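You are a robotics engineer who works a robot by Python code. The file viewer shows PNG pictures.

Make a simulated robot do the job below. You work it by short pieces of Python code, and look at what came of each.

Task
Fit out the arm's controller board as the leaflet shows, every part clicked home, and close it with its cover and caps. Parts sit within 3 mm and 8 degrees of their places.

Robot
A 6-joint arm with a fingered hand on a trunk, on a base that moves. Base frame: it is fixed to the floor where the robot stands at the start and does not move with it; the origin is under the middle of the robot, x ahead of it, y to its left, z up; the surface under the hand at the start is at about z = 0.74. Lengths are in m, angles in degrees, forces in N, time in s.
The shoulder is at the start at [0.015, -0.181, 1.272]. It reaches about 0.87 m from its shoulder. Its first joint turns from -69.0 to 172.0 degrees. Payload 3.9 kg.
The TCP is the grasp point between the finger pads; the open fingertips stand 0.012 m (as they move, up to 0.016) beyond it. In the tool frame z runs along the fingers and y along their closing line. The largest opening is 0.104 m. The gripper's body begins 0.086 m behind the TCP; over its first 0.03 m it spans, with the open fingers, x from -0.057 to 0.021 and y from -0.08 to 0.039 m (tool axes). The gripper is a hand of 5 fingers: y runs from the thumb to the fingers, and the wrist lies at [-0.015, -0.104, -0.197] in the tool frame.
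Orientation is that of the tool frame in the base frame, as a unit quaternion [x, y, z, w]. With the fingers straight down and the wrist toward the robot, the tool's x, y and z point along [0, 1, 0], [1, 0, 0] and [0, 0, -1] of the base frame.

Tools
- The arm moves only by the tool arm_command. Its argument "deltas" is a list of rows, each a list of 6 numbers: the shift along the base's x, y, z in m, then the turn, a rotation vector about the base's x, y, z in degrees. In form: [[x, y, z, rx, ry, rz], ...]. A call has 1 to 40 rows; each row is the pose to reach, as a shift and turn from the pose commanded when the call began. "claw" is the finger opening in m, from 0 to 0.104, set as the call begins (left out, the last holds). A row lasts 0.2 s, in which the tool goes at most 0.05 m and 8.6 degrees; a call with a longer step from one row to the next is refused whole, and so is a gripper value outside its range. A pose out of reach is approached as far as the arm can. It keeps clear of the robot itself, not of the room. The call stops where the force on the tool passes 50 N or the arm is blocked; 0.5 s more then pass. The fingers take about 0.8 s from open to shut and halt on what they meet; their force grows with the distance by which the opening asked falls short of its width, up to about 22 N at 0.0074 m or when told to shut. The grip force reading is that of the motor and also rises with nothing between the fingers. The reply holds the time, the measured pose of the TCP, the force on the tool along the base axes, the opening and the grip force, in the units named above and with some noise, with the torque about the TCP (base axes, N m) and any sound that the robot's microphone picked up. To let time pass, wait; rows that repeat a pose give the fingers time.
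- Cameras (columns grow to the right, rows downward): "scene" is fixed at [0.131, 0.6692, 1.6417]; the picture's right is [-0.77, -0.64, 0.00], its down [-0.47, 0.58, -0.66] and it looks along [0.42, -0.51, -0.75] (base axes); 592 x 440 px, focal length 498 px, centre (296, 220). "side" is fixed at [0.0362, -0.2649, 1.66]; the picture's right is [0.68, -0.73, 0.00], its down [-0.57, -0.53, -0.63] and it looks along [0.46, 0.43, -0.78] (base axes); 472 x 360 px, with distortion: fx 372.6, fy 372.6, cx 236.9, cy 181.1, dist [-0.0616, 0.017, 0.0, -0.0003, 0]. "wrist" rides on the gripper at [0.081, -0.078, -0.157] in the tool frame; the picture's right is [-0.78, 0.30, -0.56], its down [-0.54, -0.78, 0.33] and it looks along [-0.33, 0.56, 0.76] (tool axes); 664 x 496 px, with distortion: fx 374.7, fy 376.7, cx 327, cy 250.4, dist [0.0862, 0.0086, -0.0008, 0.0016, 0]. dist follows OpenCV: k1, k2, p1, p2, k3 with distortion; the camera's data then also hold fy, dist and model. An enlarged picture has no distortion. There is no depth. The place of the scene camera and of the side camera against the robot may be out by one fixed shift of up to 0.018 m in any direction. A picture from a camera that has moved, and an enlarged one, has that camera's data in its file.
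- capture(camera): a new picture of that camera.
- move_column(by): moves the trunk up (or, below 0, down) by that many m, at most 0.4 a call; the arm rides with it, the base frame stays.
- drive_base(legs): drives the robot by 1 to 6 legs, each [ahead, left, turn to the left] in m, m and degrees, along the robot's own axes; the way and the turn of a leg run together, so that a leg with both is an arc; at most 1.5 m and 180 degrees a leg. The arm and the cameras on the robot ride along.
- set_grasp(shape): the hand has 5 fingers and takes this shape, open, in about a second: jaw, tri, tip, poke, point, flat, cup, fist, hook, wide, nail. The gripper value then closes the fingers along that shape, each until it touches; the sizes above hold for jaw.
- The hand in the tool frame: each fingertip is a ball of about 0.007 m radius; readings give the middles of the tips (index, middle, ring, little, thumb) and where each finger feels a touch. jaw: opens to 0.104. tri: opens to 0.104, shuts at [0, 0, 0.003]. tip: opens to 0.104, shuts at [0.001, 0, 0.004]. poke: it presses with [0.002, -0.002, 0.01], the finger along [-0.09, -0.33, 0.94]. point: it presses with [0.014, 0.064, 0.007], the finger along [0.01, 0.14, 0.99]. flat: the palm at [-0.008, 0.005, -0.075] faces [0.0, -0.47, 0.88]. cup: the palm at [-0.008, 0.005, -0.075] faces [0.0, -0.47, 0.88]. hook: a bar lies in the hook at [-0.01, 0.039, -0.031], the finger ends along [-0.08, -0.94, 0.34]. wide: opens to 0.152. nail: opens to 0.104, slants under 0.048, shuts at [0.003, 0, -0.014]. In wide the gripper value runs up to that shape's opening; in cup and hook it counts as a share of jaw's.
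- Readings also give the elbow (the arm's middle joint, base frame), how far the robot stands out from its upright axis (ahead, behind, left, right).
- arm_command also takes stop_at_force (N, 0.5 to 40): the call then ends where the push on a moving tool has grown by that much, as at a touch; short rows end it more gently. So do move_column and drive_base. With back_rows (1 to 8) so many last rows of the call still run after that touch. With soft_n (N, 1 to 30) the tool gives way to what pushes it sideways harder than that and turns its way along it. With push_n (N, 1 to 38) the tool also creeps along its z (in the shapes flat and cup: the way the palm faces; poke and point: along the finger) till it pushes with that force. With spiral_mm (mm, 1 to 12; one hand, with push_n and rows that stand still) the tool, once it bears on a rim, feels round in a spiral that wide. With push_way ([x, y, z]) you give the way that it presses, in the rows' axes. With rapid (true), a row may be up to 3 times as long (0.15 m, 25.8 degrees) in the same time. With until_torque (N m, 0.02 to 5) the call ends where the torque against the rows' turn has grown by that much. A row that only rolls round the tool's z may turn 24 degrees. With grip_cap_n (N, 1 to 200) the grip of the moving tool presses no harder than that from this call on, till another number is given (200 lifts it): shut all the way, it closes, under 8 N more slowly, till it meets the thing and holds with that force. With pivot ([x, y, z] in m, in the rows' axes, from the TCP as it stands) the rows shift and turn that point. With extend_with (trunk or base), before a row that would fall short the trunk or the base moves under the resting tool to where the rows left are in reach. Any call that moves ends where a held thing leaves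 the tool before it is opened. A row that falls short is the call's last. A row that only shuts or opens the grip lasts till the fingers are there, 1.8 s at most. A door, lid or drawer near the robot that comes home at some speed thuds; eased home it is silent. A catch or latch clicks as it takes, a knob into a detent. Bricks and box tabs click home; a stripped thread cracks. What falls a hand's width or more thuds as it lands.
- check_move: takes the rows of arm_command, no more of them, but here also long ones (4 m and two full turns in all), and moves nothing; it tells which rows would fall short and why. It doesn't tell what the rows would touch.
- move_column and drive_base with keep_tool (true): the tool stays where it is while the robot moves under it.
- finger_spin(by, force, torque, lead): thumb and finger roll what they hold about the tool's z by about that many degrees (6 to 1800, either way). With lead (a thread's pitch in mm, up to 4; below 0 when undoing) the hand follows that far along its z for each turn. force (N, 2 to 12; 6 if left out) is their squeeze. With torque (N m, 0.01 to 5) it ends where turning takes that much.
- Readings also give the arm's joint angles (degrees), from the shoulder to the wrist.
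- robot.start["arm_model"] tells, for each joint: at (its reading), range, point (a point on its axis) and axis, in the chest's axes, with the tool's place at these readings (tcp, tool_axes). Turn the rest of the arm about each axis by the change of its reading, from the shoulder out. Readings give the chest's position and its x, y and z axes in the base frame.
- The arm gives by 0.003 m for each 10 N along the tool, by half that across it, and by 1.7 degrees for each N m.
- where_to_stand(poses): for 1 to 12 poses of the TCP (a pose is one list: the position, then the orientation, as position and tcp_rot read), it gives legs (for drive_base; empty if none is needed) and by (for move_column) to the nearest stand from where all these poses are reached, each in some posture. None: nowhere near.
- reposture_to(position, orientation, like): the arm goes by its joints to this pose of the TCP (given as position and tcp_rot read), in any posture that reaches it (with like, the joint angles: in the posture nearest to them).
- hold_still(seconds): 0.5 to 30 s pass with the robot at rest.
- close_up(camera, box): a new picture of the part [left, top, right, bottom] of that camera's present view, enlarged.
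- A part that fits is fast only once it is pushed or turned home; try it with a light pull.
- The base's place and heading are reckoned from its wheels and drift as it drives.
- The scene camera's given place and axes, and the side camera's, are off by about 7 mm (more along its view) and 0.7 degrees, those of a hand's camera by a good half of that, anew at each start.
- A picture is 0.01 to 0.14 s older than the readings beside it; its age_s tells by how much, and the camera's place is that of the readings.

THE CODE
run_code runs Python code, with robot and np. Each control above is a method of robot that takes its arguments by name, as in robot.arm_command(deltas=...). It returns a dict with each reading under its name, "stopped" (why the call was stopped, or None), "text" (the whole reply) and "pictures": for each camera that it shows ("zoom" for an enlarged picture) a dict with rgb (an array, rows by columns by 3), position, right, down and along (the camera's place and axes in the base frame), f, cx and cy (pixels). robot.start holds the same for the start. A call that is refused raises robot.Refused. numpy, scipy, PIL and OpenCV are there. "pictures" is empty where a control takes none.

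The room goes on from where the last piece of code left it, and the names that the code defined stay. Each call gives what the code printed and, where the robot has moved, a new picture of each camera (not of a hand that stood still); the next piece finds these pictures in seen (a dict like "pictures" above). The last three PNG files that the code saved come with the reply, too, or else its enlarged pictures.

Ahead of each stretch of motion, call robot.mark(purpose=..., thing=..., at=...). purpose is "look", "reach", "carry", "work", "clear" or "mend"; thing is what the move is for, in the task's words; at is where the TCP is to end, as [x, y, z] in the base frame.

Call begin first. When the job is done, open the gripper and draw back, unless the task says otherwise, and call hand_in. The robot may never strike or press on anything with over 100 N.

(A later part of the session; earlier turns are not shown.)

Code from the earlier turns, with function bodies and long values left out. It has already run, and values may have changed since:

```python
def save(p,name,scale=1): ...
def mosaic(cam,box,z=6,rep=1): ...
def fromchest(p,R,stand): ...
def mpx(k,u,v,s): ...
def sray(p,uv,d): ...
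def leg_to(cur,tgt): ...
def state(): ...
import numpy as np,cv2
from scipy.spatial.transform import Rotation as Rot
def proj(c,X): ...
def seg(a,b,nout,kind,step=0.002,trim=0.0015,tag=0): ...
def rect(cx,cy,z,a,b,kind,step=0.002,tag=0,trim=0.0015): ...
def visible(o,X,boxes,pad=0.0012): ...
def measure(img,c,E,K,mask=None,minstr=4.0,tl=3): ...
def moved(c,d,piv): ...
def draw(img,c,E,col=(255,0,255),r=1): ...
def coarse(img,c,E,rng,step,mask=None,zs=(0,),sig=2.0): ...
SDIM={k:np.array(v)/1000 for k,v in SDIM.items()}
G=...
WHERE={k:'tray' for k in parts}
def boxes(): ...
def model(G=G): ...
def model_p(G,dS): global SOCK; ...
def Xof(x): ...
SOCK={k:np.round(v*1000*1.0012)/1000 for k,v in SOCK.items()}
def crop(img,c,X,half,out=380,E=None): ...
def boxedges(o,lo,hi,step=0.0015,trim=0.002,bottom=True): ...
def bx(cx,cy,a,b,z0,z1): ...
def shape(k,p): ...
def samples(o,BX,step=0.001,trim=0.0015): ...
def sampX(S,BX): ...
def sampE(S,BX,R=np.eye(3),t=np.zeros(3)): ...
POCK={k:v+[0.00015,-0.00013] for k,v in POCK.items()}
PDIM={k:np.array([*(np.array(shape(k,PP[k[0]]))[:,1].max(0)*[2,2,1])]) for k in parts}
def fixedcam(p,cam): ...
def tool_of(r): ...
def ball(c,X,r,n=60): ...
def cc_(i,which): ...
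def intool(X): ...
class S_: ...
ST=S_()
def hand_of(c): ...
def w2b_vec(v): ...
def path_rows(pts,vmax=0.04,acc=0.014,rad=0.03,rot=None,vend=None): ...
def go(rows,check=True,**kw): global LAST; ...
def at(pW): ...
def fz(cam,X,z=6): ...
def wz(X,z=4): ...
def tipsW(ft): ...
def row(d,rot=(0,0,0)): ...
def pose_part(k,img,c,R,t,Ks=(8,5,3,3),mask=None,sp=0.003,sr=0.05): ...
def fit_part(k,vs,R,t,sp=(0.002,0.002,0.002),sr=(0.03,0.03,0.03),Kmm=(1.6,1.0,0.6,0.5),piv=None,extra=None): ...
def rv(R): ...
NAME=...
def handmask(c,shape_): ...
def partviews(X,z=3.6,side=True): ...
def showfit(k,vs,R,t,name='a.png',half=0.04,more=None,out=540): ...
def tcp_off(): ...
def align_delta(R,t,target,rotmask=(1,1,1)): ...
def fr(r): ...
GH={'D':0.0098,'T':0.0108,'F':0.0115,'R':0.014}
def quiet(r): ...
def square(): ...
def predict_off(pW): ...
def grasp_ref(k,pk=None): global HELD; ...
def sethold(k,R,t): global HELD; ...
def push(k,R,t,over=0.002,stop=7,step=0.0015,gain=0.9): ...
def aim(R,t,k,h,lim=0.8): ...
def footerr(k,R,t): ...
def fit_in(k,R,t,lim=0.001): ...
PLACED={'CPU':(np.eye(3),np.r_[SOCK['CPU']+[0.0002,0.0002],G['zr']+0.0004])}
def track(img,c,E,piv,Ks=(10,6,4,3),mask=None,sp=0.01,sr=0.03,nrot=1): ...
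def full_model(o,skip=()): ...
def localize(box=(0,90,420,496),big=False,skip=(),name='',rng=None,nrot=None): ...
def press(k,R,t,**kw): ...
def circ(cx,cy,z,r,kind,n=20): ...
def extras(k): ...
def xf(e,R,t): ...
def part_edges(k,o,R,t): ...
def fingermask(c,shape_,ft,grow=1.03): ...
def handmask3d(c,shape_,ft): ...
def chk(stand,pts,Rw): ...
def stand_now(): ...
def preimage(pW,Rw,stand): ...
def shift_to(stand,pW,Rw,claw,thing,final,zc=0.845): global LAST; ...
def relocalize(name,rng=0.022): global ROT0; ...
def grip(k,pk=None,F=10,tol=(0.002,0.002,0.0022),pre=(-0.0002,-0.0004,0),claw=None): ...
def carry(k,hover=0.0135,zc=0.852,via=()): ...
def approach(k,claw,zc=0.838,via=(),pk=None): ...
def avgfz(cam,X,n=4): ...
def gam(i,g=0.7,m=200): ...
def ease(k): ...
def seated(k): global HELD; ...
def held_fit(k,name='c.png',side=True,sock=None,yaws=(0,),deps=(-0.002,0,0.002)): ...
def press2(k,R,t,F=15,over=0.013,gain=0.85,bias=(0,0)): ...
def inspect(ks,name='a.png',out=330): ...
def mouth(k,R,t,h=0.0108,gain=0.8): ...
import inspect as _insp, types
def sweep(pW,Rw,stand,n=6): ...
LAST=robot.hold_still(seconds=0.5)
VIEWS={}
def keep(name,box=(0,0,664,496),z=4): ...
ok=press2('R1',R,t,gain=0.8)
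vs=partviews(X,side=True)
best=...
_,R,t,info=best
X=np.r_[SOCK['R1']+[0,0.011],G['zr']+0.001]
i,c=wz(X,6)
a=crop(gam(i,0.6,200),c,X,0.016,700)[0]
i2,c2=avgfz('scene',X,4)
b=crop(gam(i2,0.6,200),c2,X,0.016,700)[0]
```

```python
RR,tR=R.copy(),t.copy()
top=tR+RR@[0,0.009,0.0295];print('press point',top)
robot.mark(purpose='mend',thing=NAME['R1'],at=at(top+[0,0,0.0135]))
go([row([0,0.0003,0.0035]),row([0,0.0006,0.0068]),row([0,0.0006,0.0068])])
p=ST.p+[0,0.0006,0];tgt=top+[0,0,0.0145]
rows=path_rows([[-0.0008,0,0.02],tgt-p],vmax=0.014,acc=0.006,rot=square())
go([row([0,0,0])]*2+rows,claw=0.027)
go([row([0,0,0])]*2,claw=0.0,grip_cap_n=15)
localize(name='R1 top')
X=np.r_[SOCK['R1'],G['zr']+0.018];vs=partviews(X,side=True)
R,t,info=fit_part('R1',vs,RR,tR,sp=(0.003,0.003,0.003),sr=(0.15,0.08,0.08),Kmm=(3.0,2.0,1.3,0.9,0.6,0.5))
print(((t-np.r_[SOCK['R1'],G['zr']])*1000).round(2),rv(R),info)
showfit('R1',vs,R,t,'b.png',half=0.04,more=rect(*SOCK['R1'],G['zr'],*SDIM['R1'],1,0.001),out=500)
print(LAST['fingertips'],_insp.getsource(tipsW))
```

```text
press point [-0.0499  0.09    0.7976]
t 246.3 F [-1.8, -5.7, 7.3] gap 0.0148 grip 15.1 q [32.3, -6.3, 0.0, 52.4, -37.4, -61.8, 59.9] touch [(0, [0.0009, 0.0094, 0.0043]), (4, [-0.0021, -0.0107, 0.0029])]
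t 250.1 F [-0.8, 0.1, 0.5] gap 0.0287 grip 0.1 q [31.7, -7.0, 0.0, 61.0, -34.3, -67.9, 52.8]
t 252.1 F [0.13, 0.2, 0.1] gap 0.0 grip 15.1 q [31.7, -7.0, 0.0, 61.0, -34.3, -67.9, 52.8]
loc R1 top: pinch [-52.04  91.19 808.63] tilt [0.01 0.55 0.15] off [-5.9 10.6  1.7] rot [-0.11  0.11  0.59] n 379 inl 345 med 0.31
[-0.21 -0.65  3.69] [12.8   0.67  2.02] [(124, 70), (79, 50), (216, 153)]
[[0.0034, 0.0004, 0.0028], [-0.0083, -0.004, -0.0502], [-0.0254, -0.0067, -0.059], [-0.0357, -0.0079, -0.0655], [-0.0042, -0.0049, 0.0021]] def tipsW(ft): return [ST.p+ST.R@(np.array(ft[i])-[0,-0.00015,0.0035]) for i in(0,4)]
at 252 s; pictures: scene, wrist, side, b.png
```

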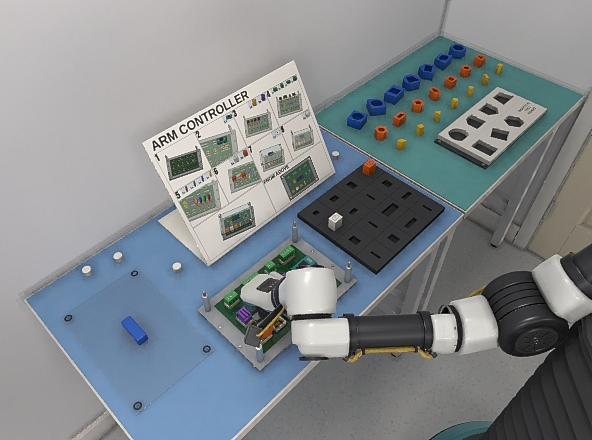

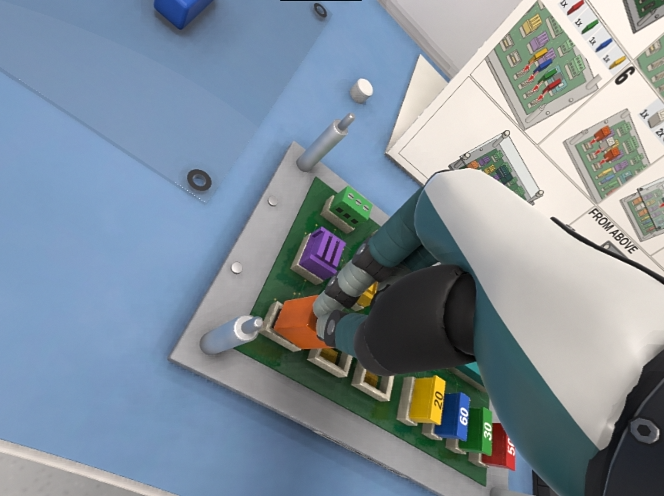

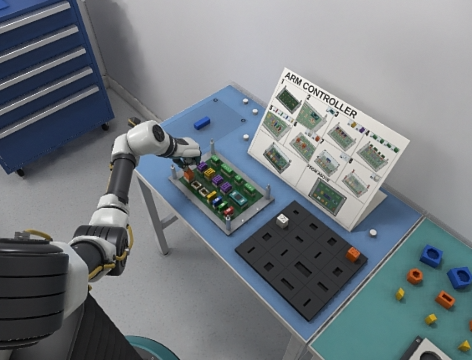

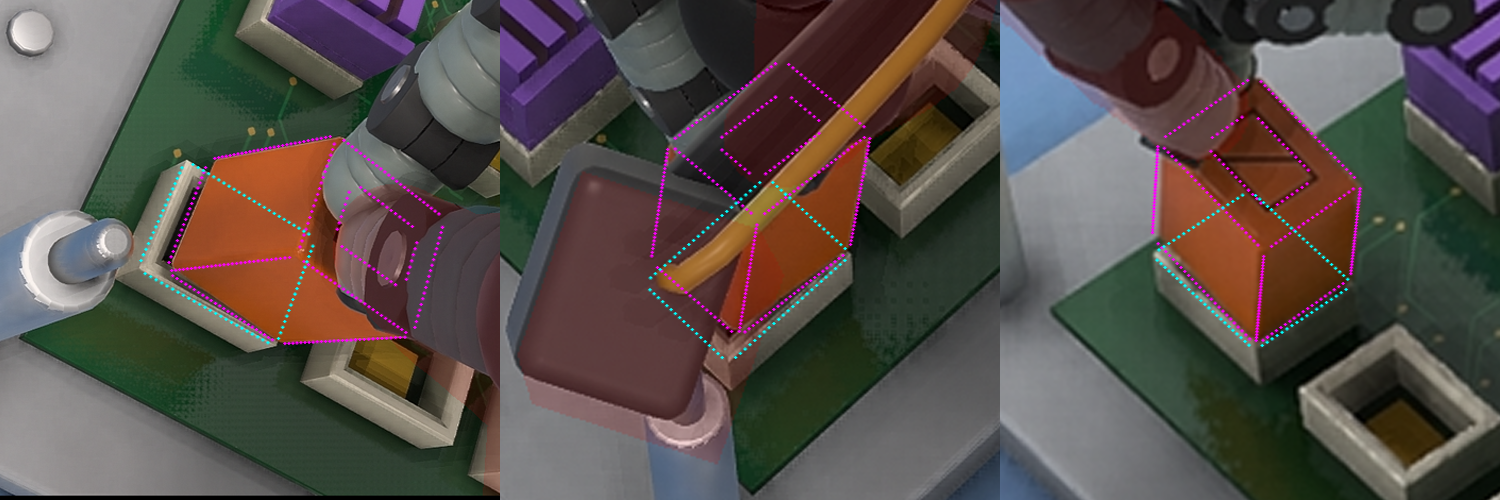

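```python
robot.mark(purpose='mend',thing=NAME['R1'],at=at(ST.p+[0.003,0.003,-0.008]))
P=[(2.0,-1.5,-0.5),(3.4,-2.6,-1.8),(3.4,-2.6,-3.8),(3.3,-2.3,-6),(3.2,-1.6,-8),(3.1,-0.7,-10),(3.0,0.3,-12),(2.9,1.3,-14),(2.8,2.2,-16),(2.7,2.8,-18),(2.6,3.0,-20),(2.6,3.0,-20)]
r=go([row(np.array(p)/1000) for p in P],stop_at_force=22)
localize(name='R1 top pressed')
vs=partviews(X,side=True);best=None
for rx,dz in((0,0.0005),(6,0.002),(12,0.0037)):
    R_,t_,info=fit_part('R1',vs,Rot.from_euler('x',rx,degrees=True).as_matrix(),np.r_[SOCK['R1'],G['zr']+dz],sp=(0.002,0.002,0.002),sr=(0.1,0.05,0.08),Kmm=(2.0,1.3,0.9,0.6,0.5))
    sc=sum(b for a,b in info)
    if best is None or sc>best[0]:best=(sc,R_,t_,info)
_,R,t,info=best
print(((t-np.r_[SOCK['R1'],G['zr']])*1000).round(2),rv(R),info)
showfit('R1',vs,R,t,'b.png',half=0.04,more=rect(*SOCK['R1'],G['zr'],*SDIM['R1'],1,0.001),out=500)
print(LAST['fingertips'])
```

```text
t 255.3 F [-1.7, 1.1, 15.9] gap 0.0 grip 15.1 q [33.1, -6.6, 0.0, 56.1, -34.9, -64.5, 55.1] HEARD snap touch [(4, [-0.0041, 0.0004, 0.0051])]
loc R1 top pressed: pinch [-46.84  96.4  798.8 ] tilt [0.28 0.01 0.17] off [-4.  11.2  1.8] rot [-0.07  0.03  0.51] n 344 inl 328 med 0.27
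[0.64 0.71 0.74] [ 6.14 -1.21  2.25] [(100, 68), (74, 45), (130, 107)]
[[0.003, -0.0048, 0.0019], [-0.0081, -0.0044, -0.0479], [-0.0245, -0.0069, -0.0569], [-0.0367, -0.008, -0.0634], [-0.0081, 0.0014, -0.0003]]
at 258 s; pictures: scene, wrist, side, b.png
```

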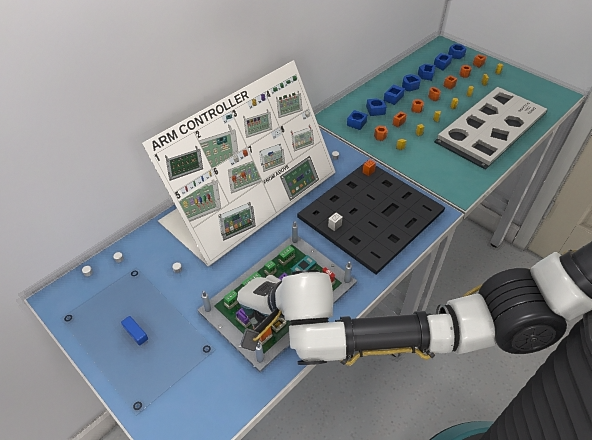

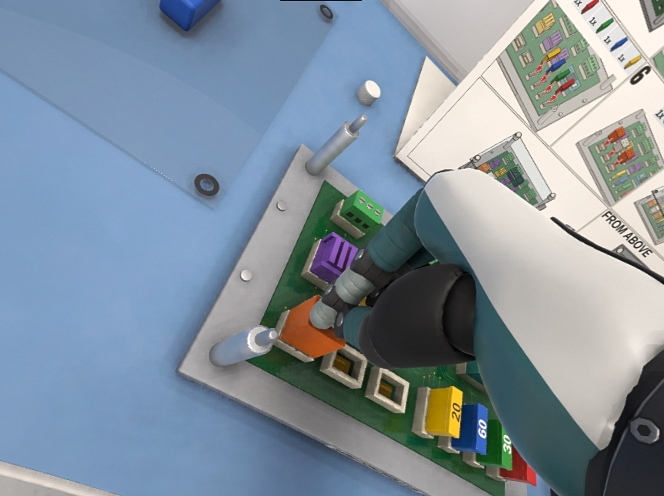

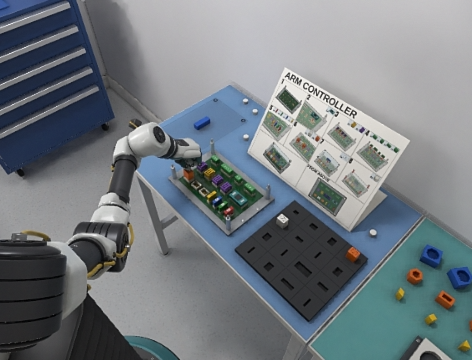

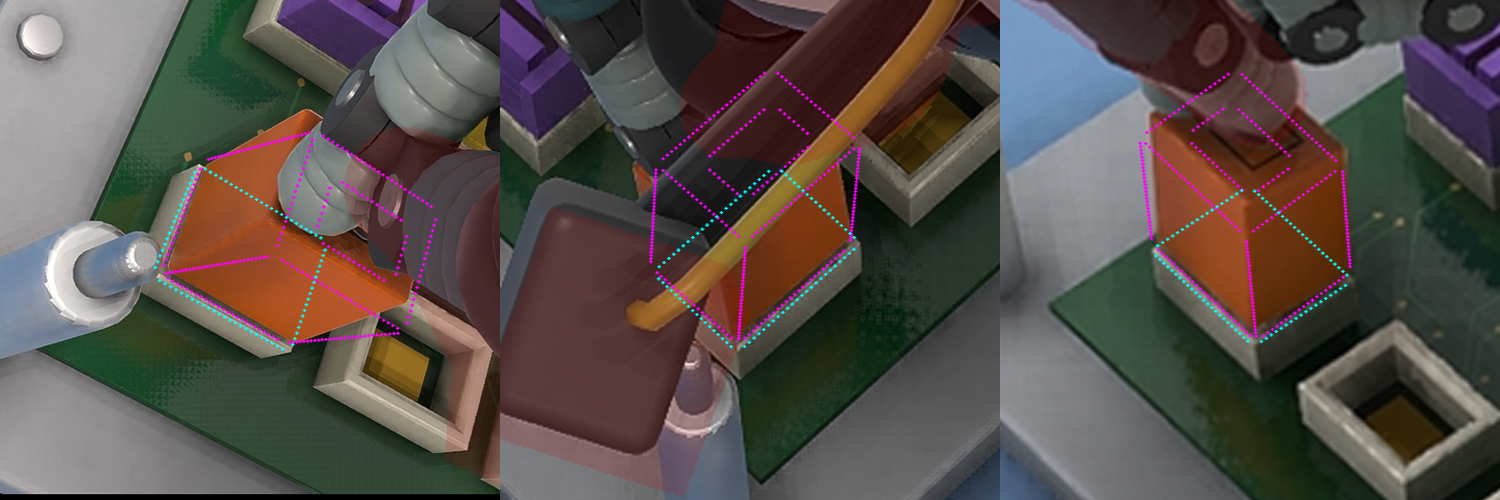

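```python
WHERE['R1']='board';PLACED['R1']=(np.eye(3),np.r_[SOCK['R1'],G['zr']+0.00045])
GH['R']=0.0118
k='R2';P=POCK[k];tgt=np.r_[P,G['zt']+PDIM[k][2]+0.015]
robot.mark(purpose='reach',thing=NAME[k],at=at(np.r_[P,G['zt']+GH['R']]))
p=ST.p+[-0.0026,-0.0022,-0.0102]   # commanded pose, under 16 N
pts=[[p[0],p[1],0.84],[tgt[0],tgt[1],0.84],tgt]
rows=path_rows([np.array(q)-p for q in pts],rad=0.035,acc=0.012)
print(np.round(rows,4)[:4])
n0=2;base=np.array(rows[n0-1])
go(rows[:n0])
go([list(map(float,np.array(r_)-base)) for r_ in rows[n0:]+rows[-1:]],claw=0.032);predict_off(tgt)
localize(name=k+' hover',big=True);print('   err',((ST.p-tgt)*1000).round(2))
inspect(['R1','Fy','Fb'])
```

```text
[[ 0.      0.      0.0072  0.      0.      0.    ]
 [ 0.0002 -0.0009  0.0262  0.      0.      0.    ]
 [ 0.0034 -0.0191  0.0491  0.      0.      0.    ]
 [ 0.0104 -0.0581  0.0514  0.      0.      0.    ]]
t 259.2 F [-0.1, 0.8, -0.2] gap 0.0 grip 15.0 q [32.4, -7.0, 0.0, 61.0, -34.1, -68.4, 52.5]
t 262.2 F [0.3, 0.4, 0.9] gap 0.0325 grip 0.1 q [4.8, 35.1, 0.0, 85.2, 8.8, -63.3, 47.8]
loc R2 hover: pinch [  39.66 -219.29  800.41] tilt [0.01 0.67 0.22] off [-0.5 12.2  0.8] rot [-0.13  0.12  0.61] n 416 inl 334 med 0.52
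   err [-0.53  0.81  0.85]
R1 [ 0.44 -0.01  0.74] [ 0.01  2.66 -1.19] [(257, 224), (256, 239)]
Fy [0.35 0.03 0.39] [-0.53  0.39 -0.1 ] [(164, 150), (165, 153)]
Fb [-0.04 -0.01  0.36] [-0.49  0.62 -0.32] [(170, 165), (121, 107)]
at 262 s; pictures: scene, wrist, side, a.png
```

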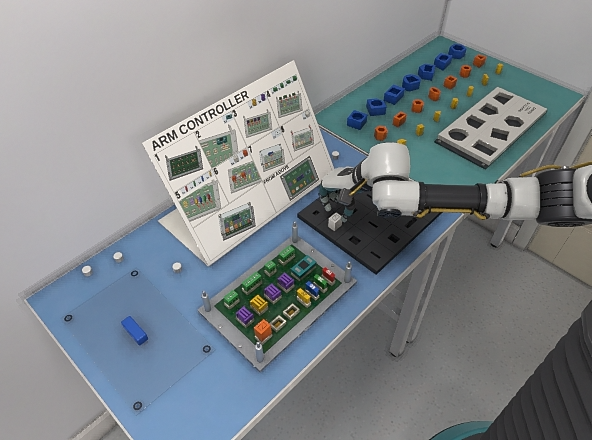

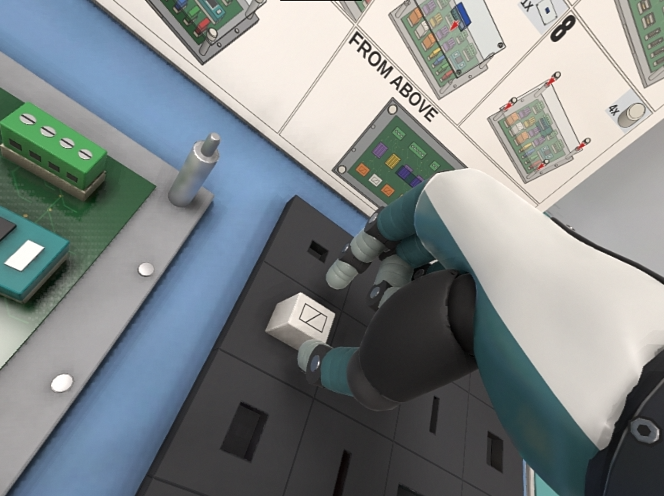

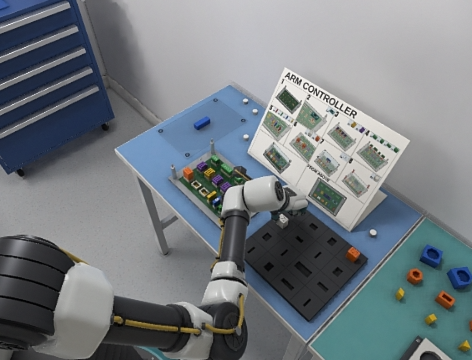

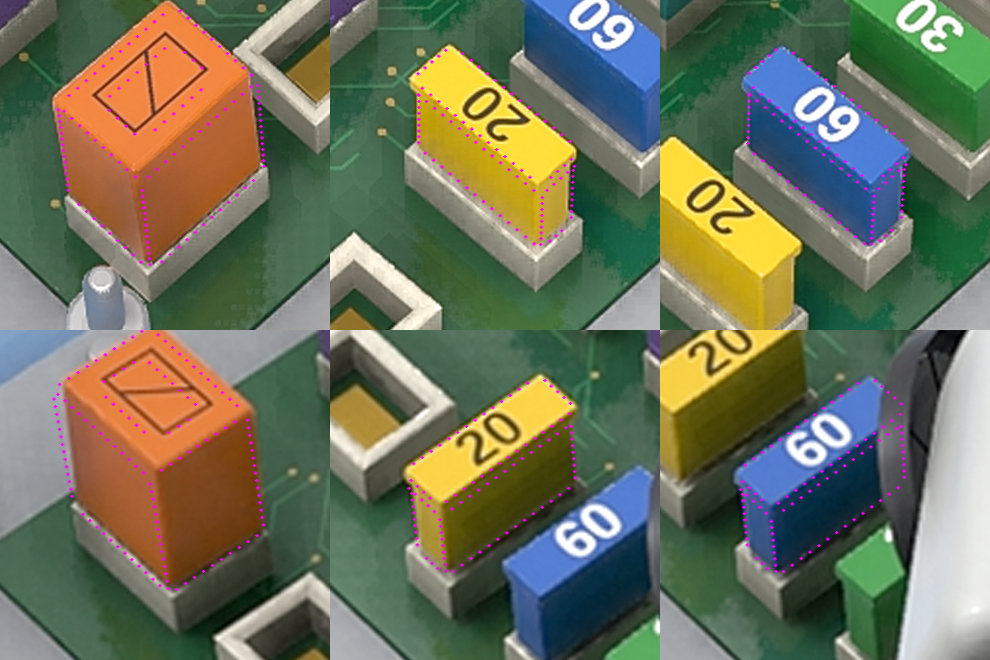

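```python
PLACED['R1']=(Rot.from_rotvec(np.radians([0,2.6,-1.1])).as_matrix(),np.r_[SOCK['R1']+[0.0004,0],G['zr']+0.0007])
r=grip('R2',F=10,tol=(0.002,0.0013,0.002),pre=(-0.0002,0.0005,0.0003))
```

```text
t 263.9 F [-0.31, 0.1, -0.15] gap 0.0325 grip 0.0 q [5.6, 32.1, 0.0, 78.9, 5.7, -57.3, 47.2]
loc R2 down: pinch [  40.51 -220.03  767.48] tilt [-0.    0.14  0.19] off [ 0.1 12.2  1.8] rot [-0.16  0.12  0.66] n 282 inl 208 med 0.61
   err [0.32 0.07 0.62]
t 265.3 F [0.0, 0.1, 0.1] gap 0.0185 grip 10.2 q [5.6, 32.1, 0.0, 78.9, 5.7, -57.3, 47.2] touch [(0, [0.0012, 0.0107, 0.0042]), (4, [-0.0004, -0.009, 0.0021])]
loc R2 held: pinch [  40.53 -219.96  767.05] tilt [0.   0.16 0.16] off [ 0.3 12.2  1.5] rot [-0.14  0.11  0.65] n 241 inl 168 med 0.67
in pocket: shift [0.49 0.3  0.53] rot [0.16 1.36 2.23] [(181, 132), (190, 154)] in hand [ 0.15  0.18 11.45]
at 265 s; pictures: scene, wrist, side, a.png
```

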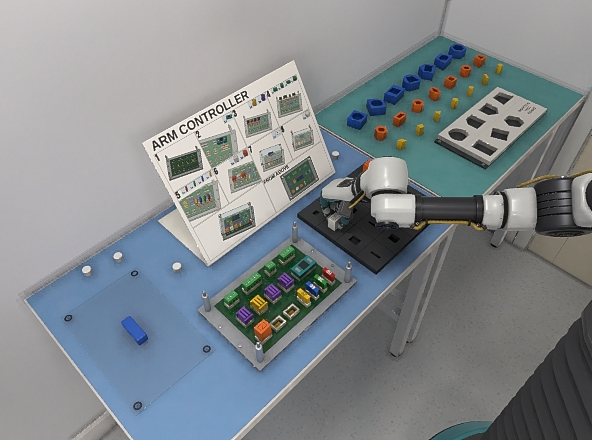

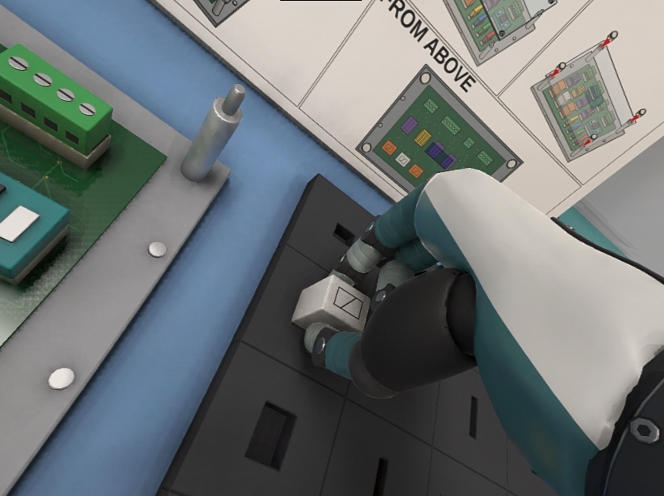

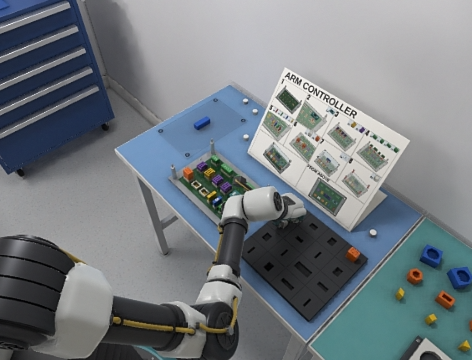

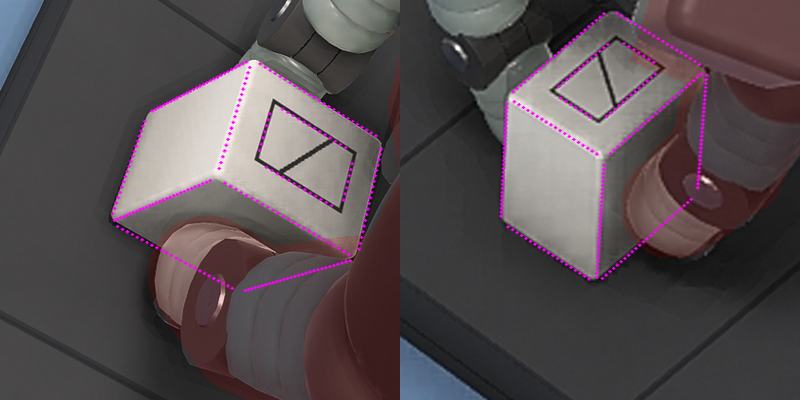

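```python
R,t=carry('R2')
```

```text
t 268.6 F [0.26, 0.1, -0.21] gap 0.0185 grip 9.5 q [26.2, -4.0, 0.0, 65.7, -31.8, -65.9, 51.8] touch [(0, [0.0007, 0.0114, 0.0043]), (4, [-0.0002, -0.0096, 0.0021])]
loc R2 over: pinch [-49.94  53.15 786.22] tilt [-0.1   0.    0.12] off [-3.5 11.4  0.8] rot [-0.25  0.01  0.46] n 609 inl 507 med 0.33
slip in hand [-0.74  0.49  0.69] [ 0.24  1.18 -0.1 ] [(185, 137), (78, 57), (178, 140)] | to socket [-0.5   1.77 12.76] rot [0.33 2.39 2.09]
   foot [-0.8   1.81]
at 269 s; pictures: scene, wrist, side, b.png
```

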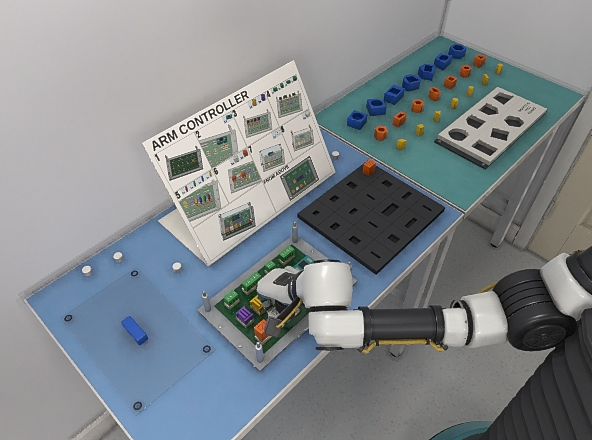

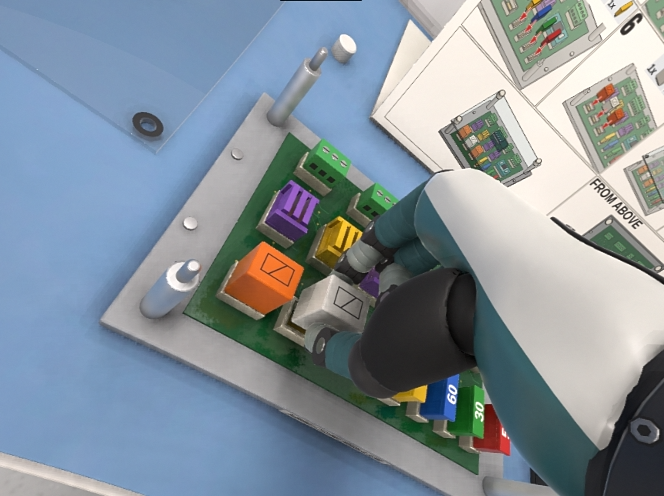

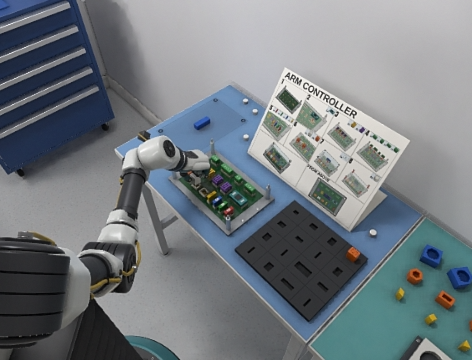

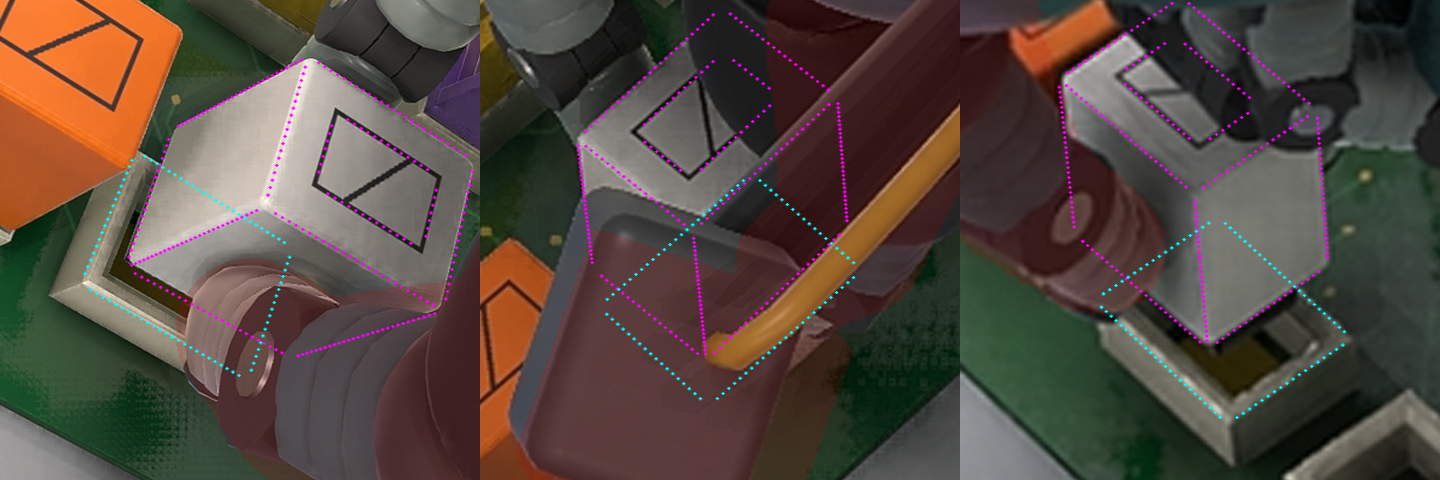

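```python
R,t=mouth('R2',R,t,h=0.0102,gain=0.8)
```

```text
t 269.6 F [-0.59, 0.05, 0.15] gap 0.0185 grip 10.0 q [25.4, -4.7, 0.0, 65.3, -35.8, -64.7, 55.8] touch [(0, [0.0013, 0.0112, 0.0033]), (4, [0.0, -0.0087, 0.001])]
loc R2 mouth: pinch [-49.76  51.09 784.46] tilt [-0.15 -2.31 -2.11] off [-4.7 11.8  1. ] rot [-0.24 -0.06  0.46] n 634 inl 536 med 0.31
slip in hand [-0.    0.05  0.04] [ 0.1  -0.01  0.07] [(181, 134), (113, 91), (177, 133)] | to socket [ 0.14 -0.25 11.02] rot [ 0.38  0.05 -0.06]
   foot [ 0.13 -0.2 ]
at 270 s; pictures: scene, wrist, side, b.png
```

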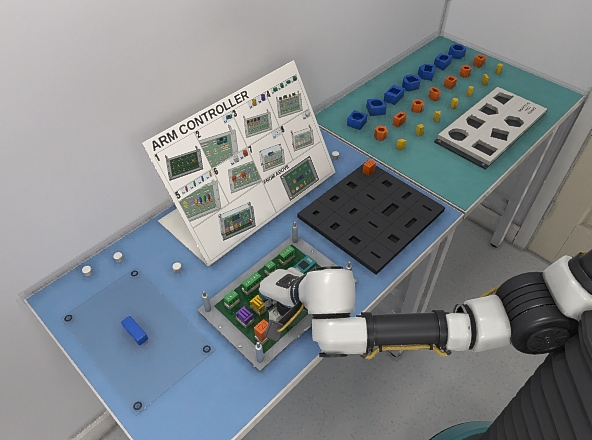

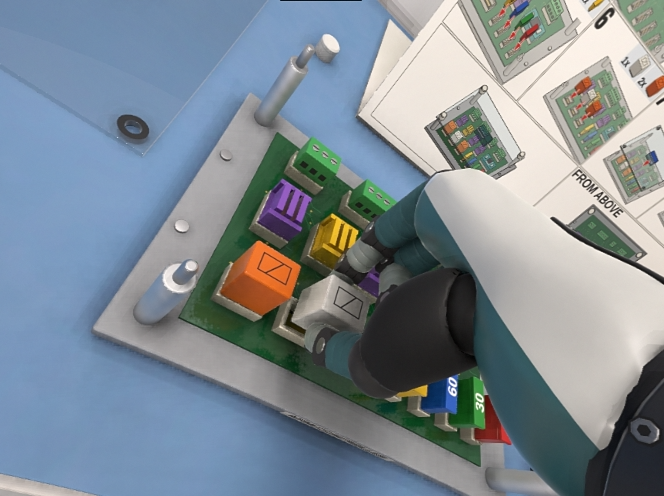

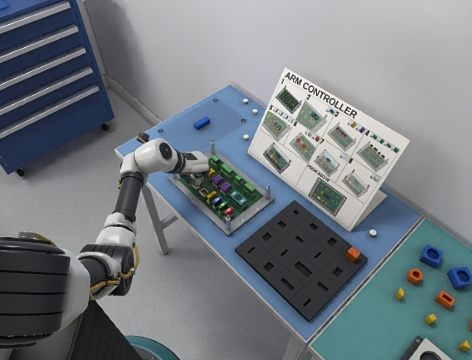

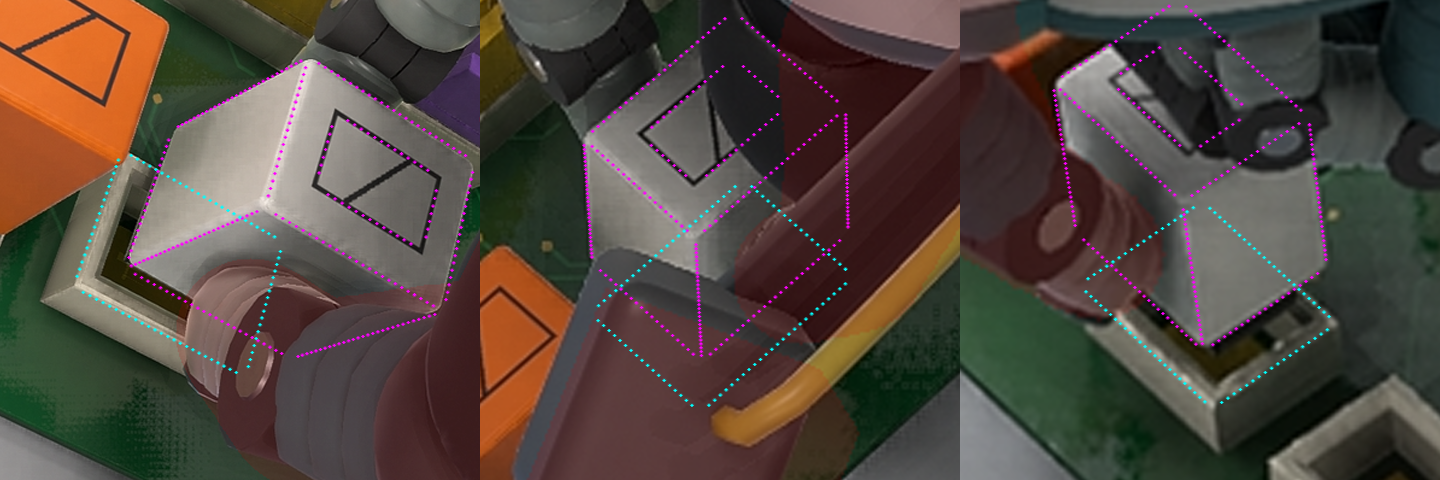

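```python
def enter(k,R,t,gain=0.8,bias=(0,0.0003)):
    sethold(k,R,t);d,rot=aim(R,t,k,0.0);h=-d[2];dx,dy=d[:2]*gain+bias
    robot.mark(purpose='work',thing=NAME[k],at=at(ST.p-[0,0,h]))
    z1=max(h-0.0095,0.0006)
    zs=([z1*0.5] if z1>0.002 else [])+[z1,z1+0.0015,z1+0.003,h-0.0048,h-0.003,h-0.003]
    r=go([row([dx,dy,-z],rot) for z in zs],stop_at_force=9)
    localize(name=k+' entered');return held_fit(k,'b.png',yaws=(0,))
R,t=enter('R2',R,t)
```

```text
t 271.0 F [-1.5, 0.2, 5.8] gap 0.0182 grip 9.8 q [25.4, -4.7, 0.0, 63.7, -36.7, -63.4, 56.7] touch [(0, [0.0006, 0.0104, 0.0026]), (4, [0.0009, -0.01, 0.0036])]
loc R2 entered: pinch [-49.81  51.18 779.23] tilt [-0.38 -2.71 -2.08] off [-4.1 12.   0.8] rot [-0.24 -0.1   0.52] n 637 inl 526 med 0.32
slip in hand [-0.44  0.25  0.7 ] [-0.38 -0.38 -1.02] [(192, 142), (124, 95), (164, 108)] | to socket [-0.28  0.05  6.5 ] rot [-0.24 -0.71 -1.04]
at 271 s; pictures: scene, wrist, side, b.png
```

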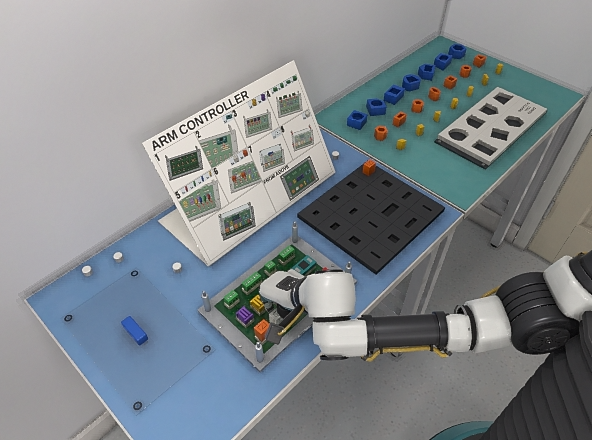

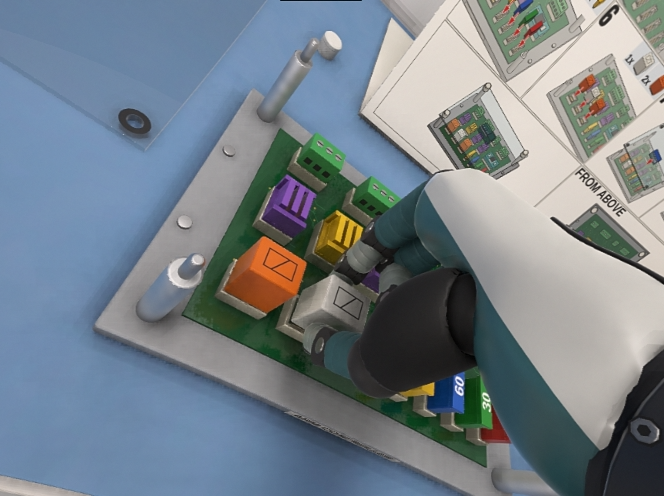

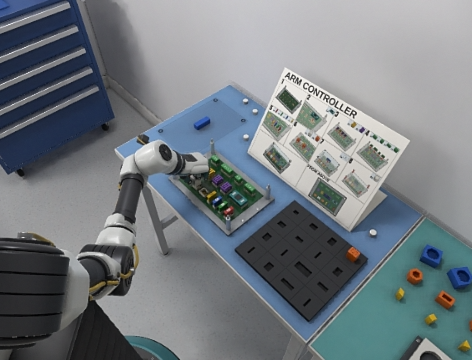

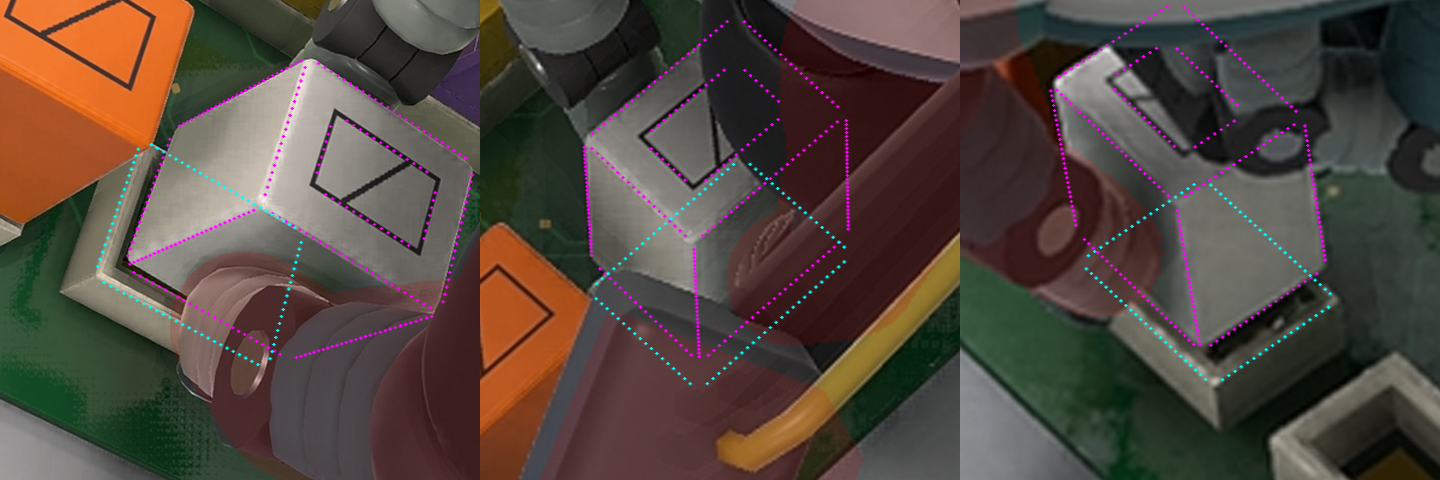

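```python
def seat(k,F=15,over=0.0125,cx=-0.06,cy=0.03):
    zs=np.r_[0.0005,np.linspace(0.0025,0.003+over,7)]
    r=go([row([cx*z,cy*z,-z]) for z in zs]+[row([cx*zs[-1],cy*zs[-1],-zs[-1]])],stop_at_force=24,grip_cap_n=F)
    if 'snap' not in str(r.get('heard','')):
        print('   NO SNAP');localize(name=k+' stuck');held_fit(k,'c.png');return False
    ease(k);return seated(k)
sethold('R2',R,t)
ok=seat('R2');print(ok)
```

```text
t 273.0 F [-2.5, -2.5, 16.5] gap 0.018 grip 14.8 q [25.7, -4.5, 0.0, 61.4, -37.4, -61.5, 58.3] HEARD snap touch [(0, [0.0014, 0.0099, 0.003]), (4, [0.0002, -0.0101, 0.0029])]
t 273.9 F [-0.1, -1.8, 3.6] gap 0.0173 grip 14.9 q [25.5, -4.6, 0.0, 62.4, -37.0, -62.5, 57.5] touch [(0, [0.0017, 0.0095, 0.0037]), (4, [0.0006, -0.0101, 0.0025])]
loc R2 eased: pinch [-49.29  51.13 772.9 ] tilt [-0.4  -2.69 -2.09] off [-3.9 11.7  0.7] rot [-0.23 -0.06  0.53] n 604 inl 497 med 0.35
slip in hand [-0.43  0.46  0.09] [0.16 0.98 1.58] [(188, 143), (124, 98), (181, 139)] | to socket [-0.43  0.46  0.59] rot [0.16 0.98 1.58]
   FLUSH
True
at 274 s; pictures: scene, wrist, side, c.png
```

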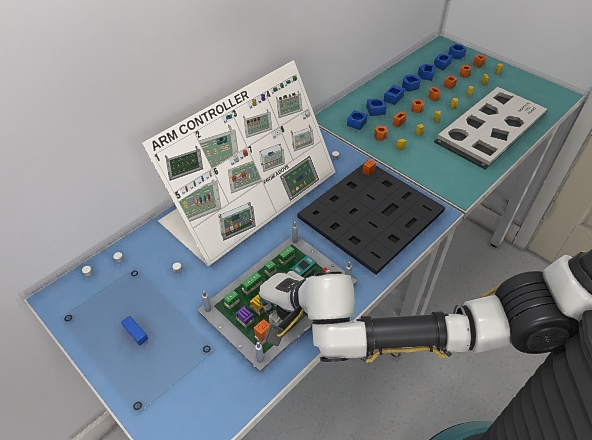

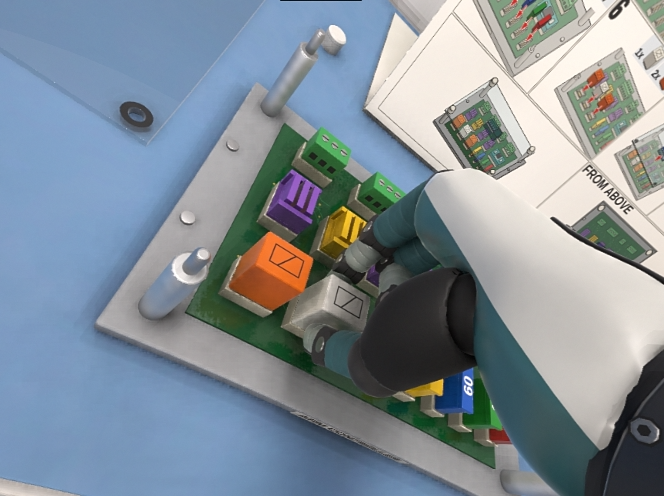

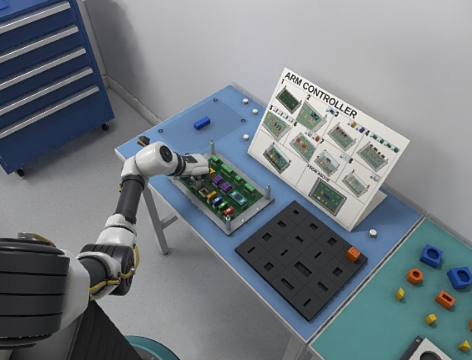

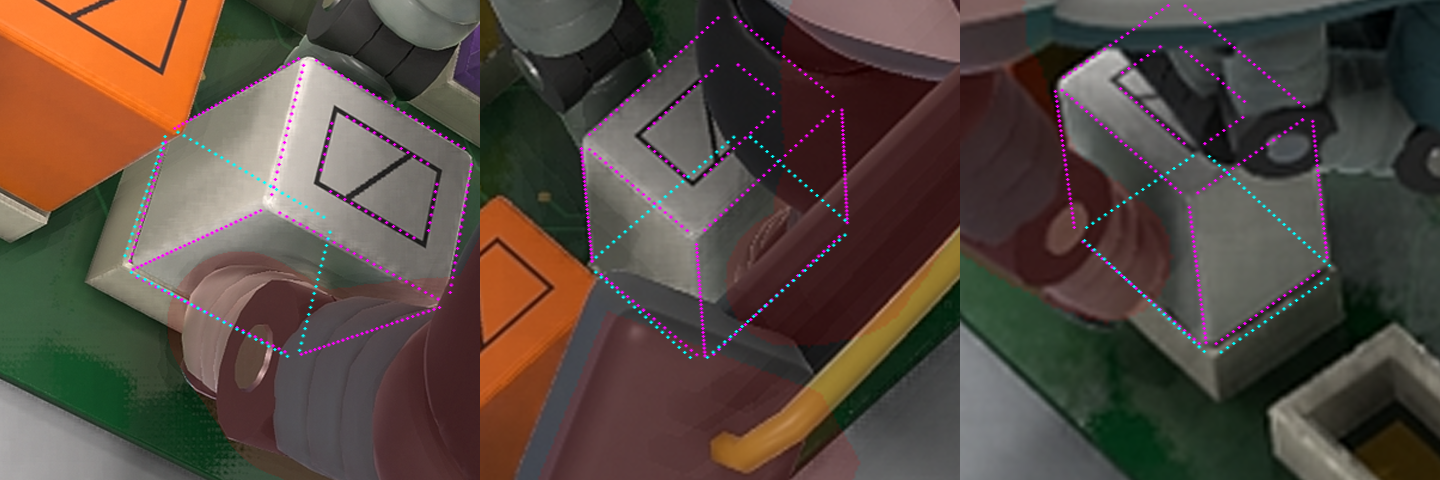

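```python
keep('R2 eased',(0,0,480,400))
approach('R3',0.031)
inspect(['R1','R2'])
```

```text
t 280.2 F [0.4, -0.1, -0.1] gap 0.0328 grip 0.0 q [-6.5, 57.5, 0.0, 67.4, 38.8, -38.9, 38.5]
loc R3 hover: pinch [  98.11 -416.42  796.94] tilt [ 0.01  0.41 -0.22] off [ 3.  14.4  2. ] rot [-0.08  0.1   0.58] n 275 inl 255 med 0.27
   err [-2.08  1.68 -2.63]
R1 [ 0.47 -0.02  0.69] [ 0.09  2.65 -0.82] [(256, 212), (243, 223)]
R2 [0.28 0.45 0.58] [ 0.11 -0.22  0.48] [(246, 194), (258, 233)]
at 280 s; pictures: scene, wrist, side, a.png
```

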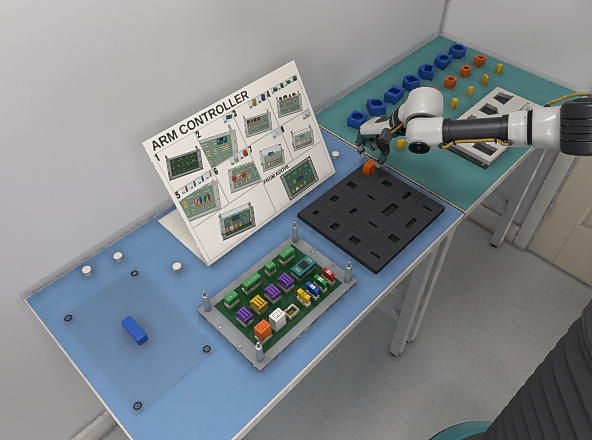

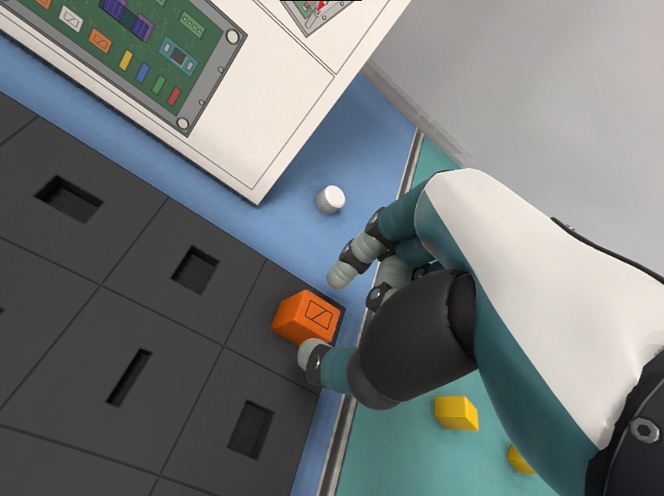

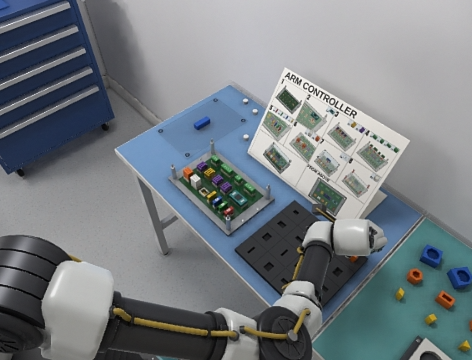

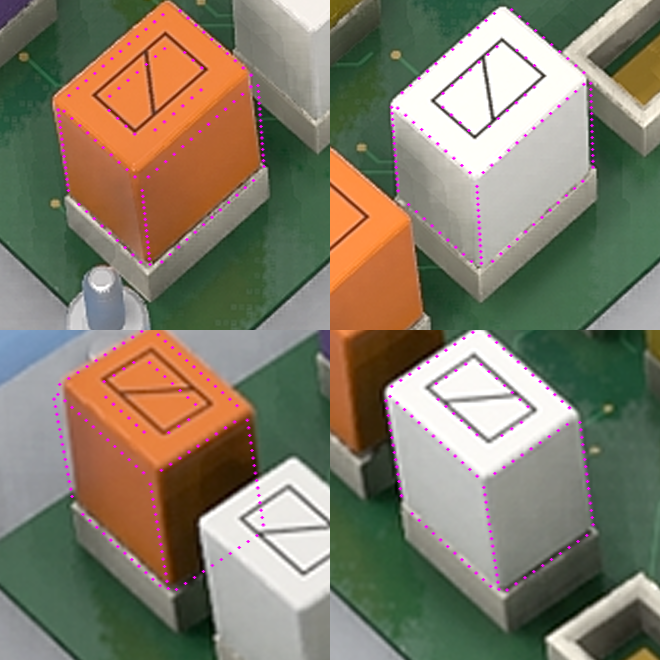

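```python
keep('R3 hover',(160,60,480,330),z=5)
r=grip('R3',F=10,tol=(0.002,0.0013,0.002),pre=(-0.0002,0.0009,0.0003))
```

```text
t 281.7 F [-0.12, 0.17, 0.49] gap 0.0328 grip 0.0 q [-0.6, 52.5, 0.0, 59.6, 38.0, -36.2, 30.9]
loc R3 down: pinch [ 101.26 -418.51  768.1 ] tilt [ 0.15 -0.12  0.34] off [ 2.3 14.1  0.6] rot [-0.08  0.1   0.51] n 253 inl 211 med 0.44
   err [ 1.07 -0.41  1.23]
t 283.1 F [-0.21, 0.01, -0.12] gap 0.0189 grip 9.9 q [-0.6, 52.5, 0.0, 59.6, 38.0, -36.2, 30.9] touch [(0, [0.0009, 0.01, 0.0027]), (4, [0.0002, -0.0098, 0.0022])]
loc R3 held: pinch [ 101.19 -418.2   768.07] tilt [ 0.18 -0.13  0.34] off [ 2.2 14.2  0.7] rot [-0.08  0.1   0.51] n 211 inl 184 med 0.46
in pocket: shift [ 0.75 -0.08  0.46] rot [0.34 0.26 1.78] [(193, 137), (211, 158)] in hand [-0.02 -0.28 12.55]
at 283 s; pictures: scene, wrist, side, a.png
```

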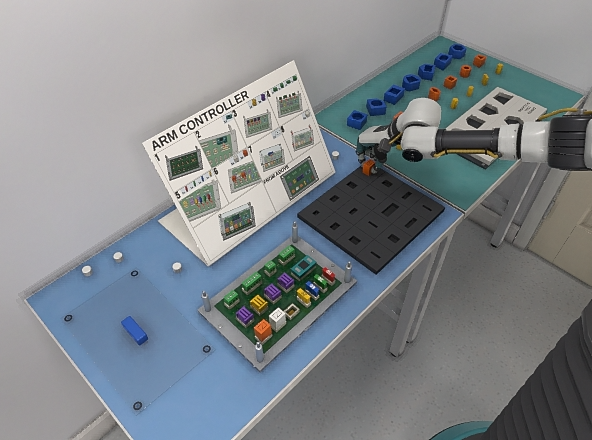

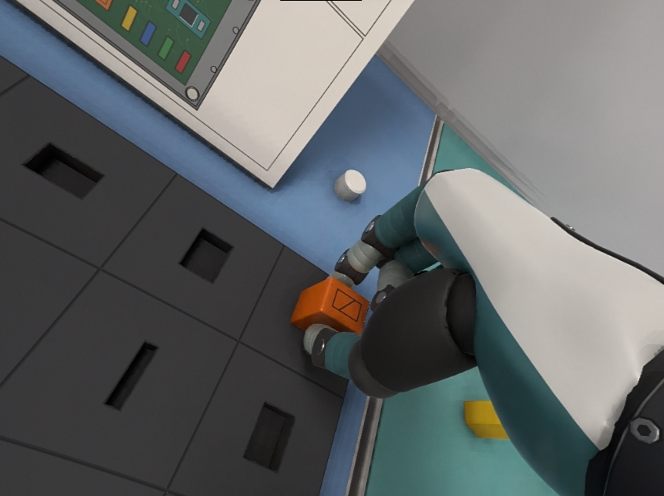

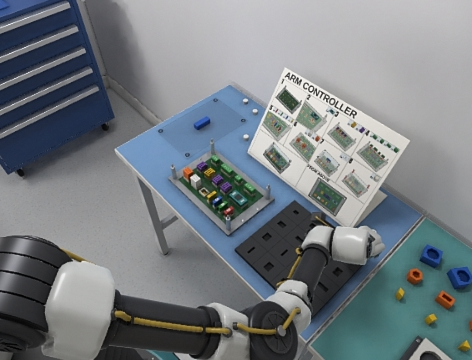

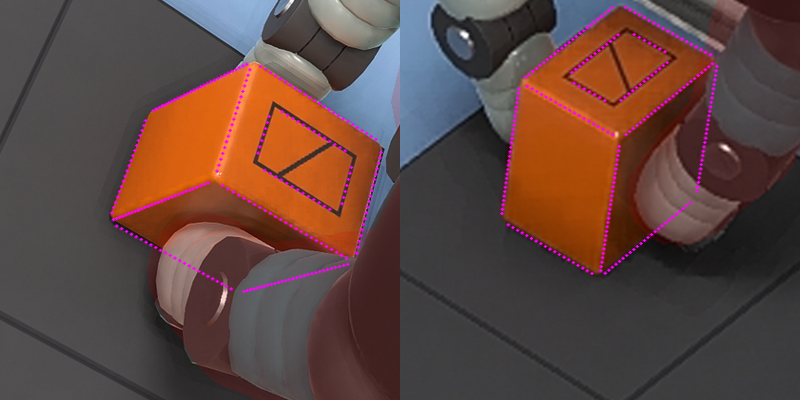

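```python
keep('R3 held',(200,60,480,300),z=5)
R,t=carry('R3')
```

```text
t 285.3 F [0.4, -0.6, -0.6] gap 0.0077 grip 10.5 q [-6.8, 53.5, 0.0, 94.1, 22.5, -60.8, 56.9] STOP stopped in row 9: the held thing left the tool; the commanded pose is 
loc R3 over: pinch [  30.67 -269.39  867.66] tilt [ 0.28 -0.14  0.42] off [-18.5  23.5  16. ] rot [-0.1   0.1   0.58] n 39 inl 31 med 0.20
slip in hand [ 1.21 -1.2   3.31] [-4.85 -4.34 -1.23] [(44, 28), (49, 31), (42, 25)] | to socket [  81.63 -284.55   95.72] rot [-4.47 -4.02  0.63]
   foot [  82.12 -285.09]
at 285 s; pictures: scene, wrist, side, b.png
```

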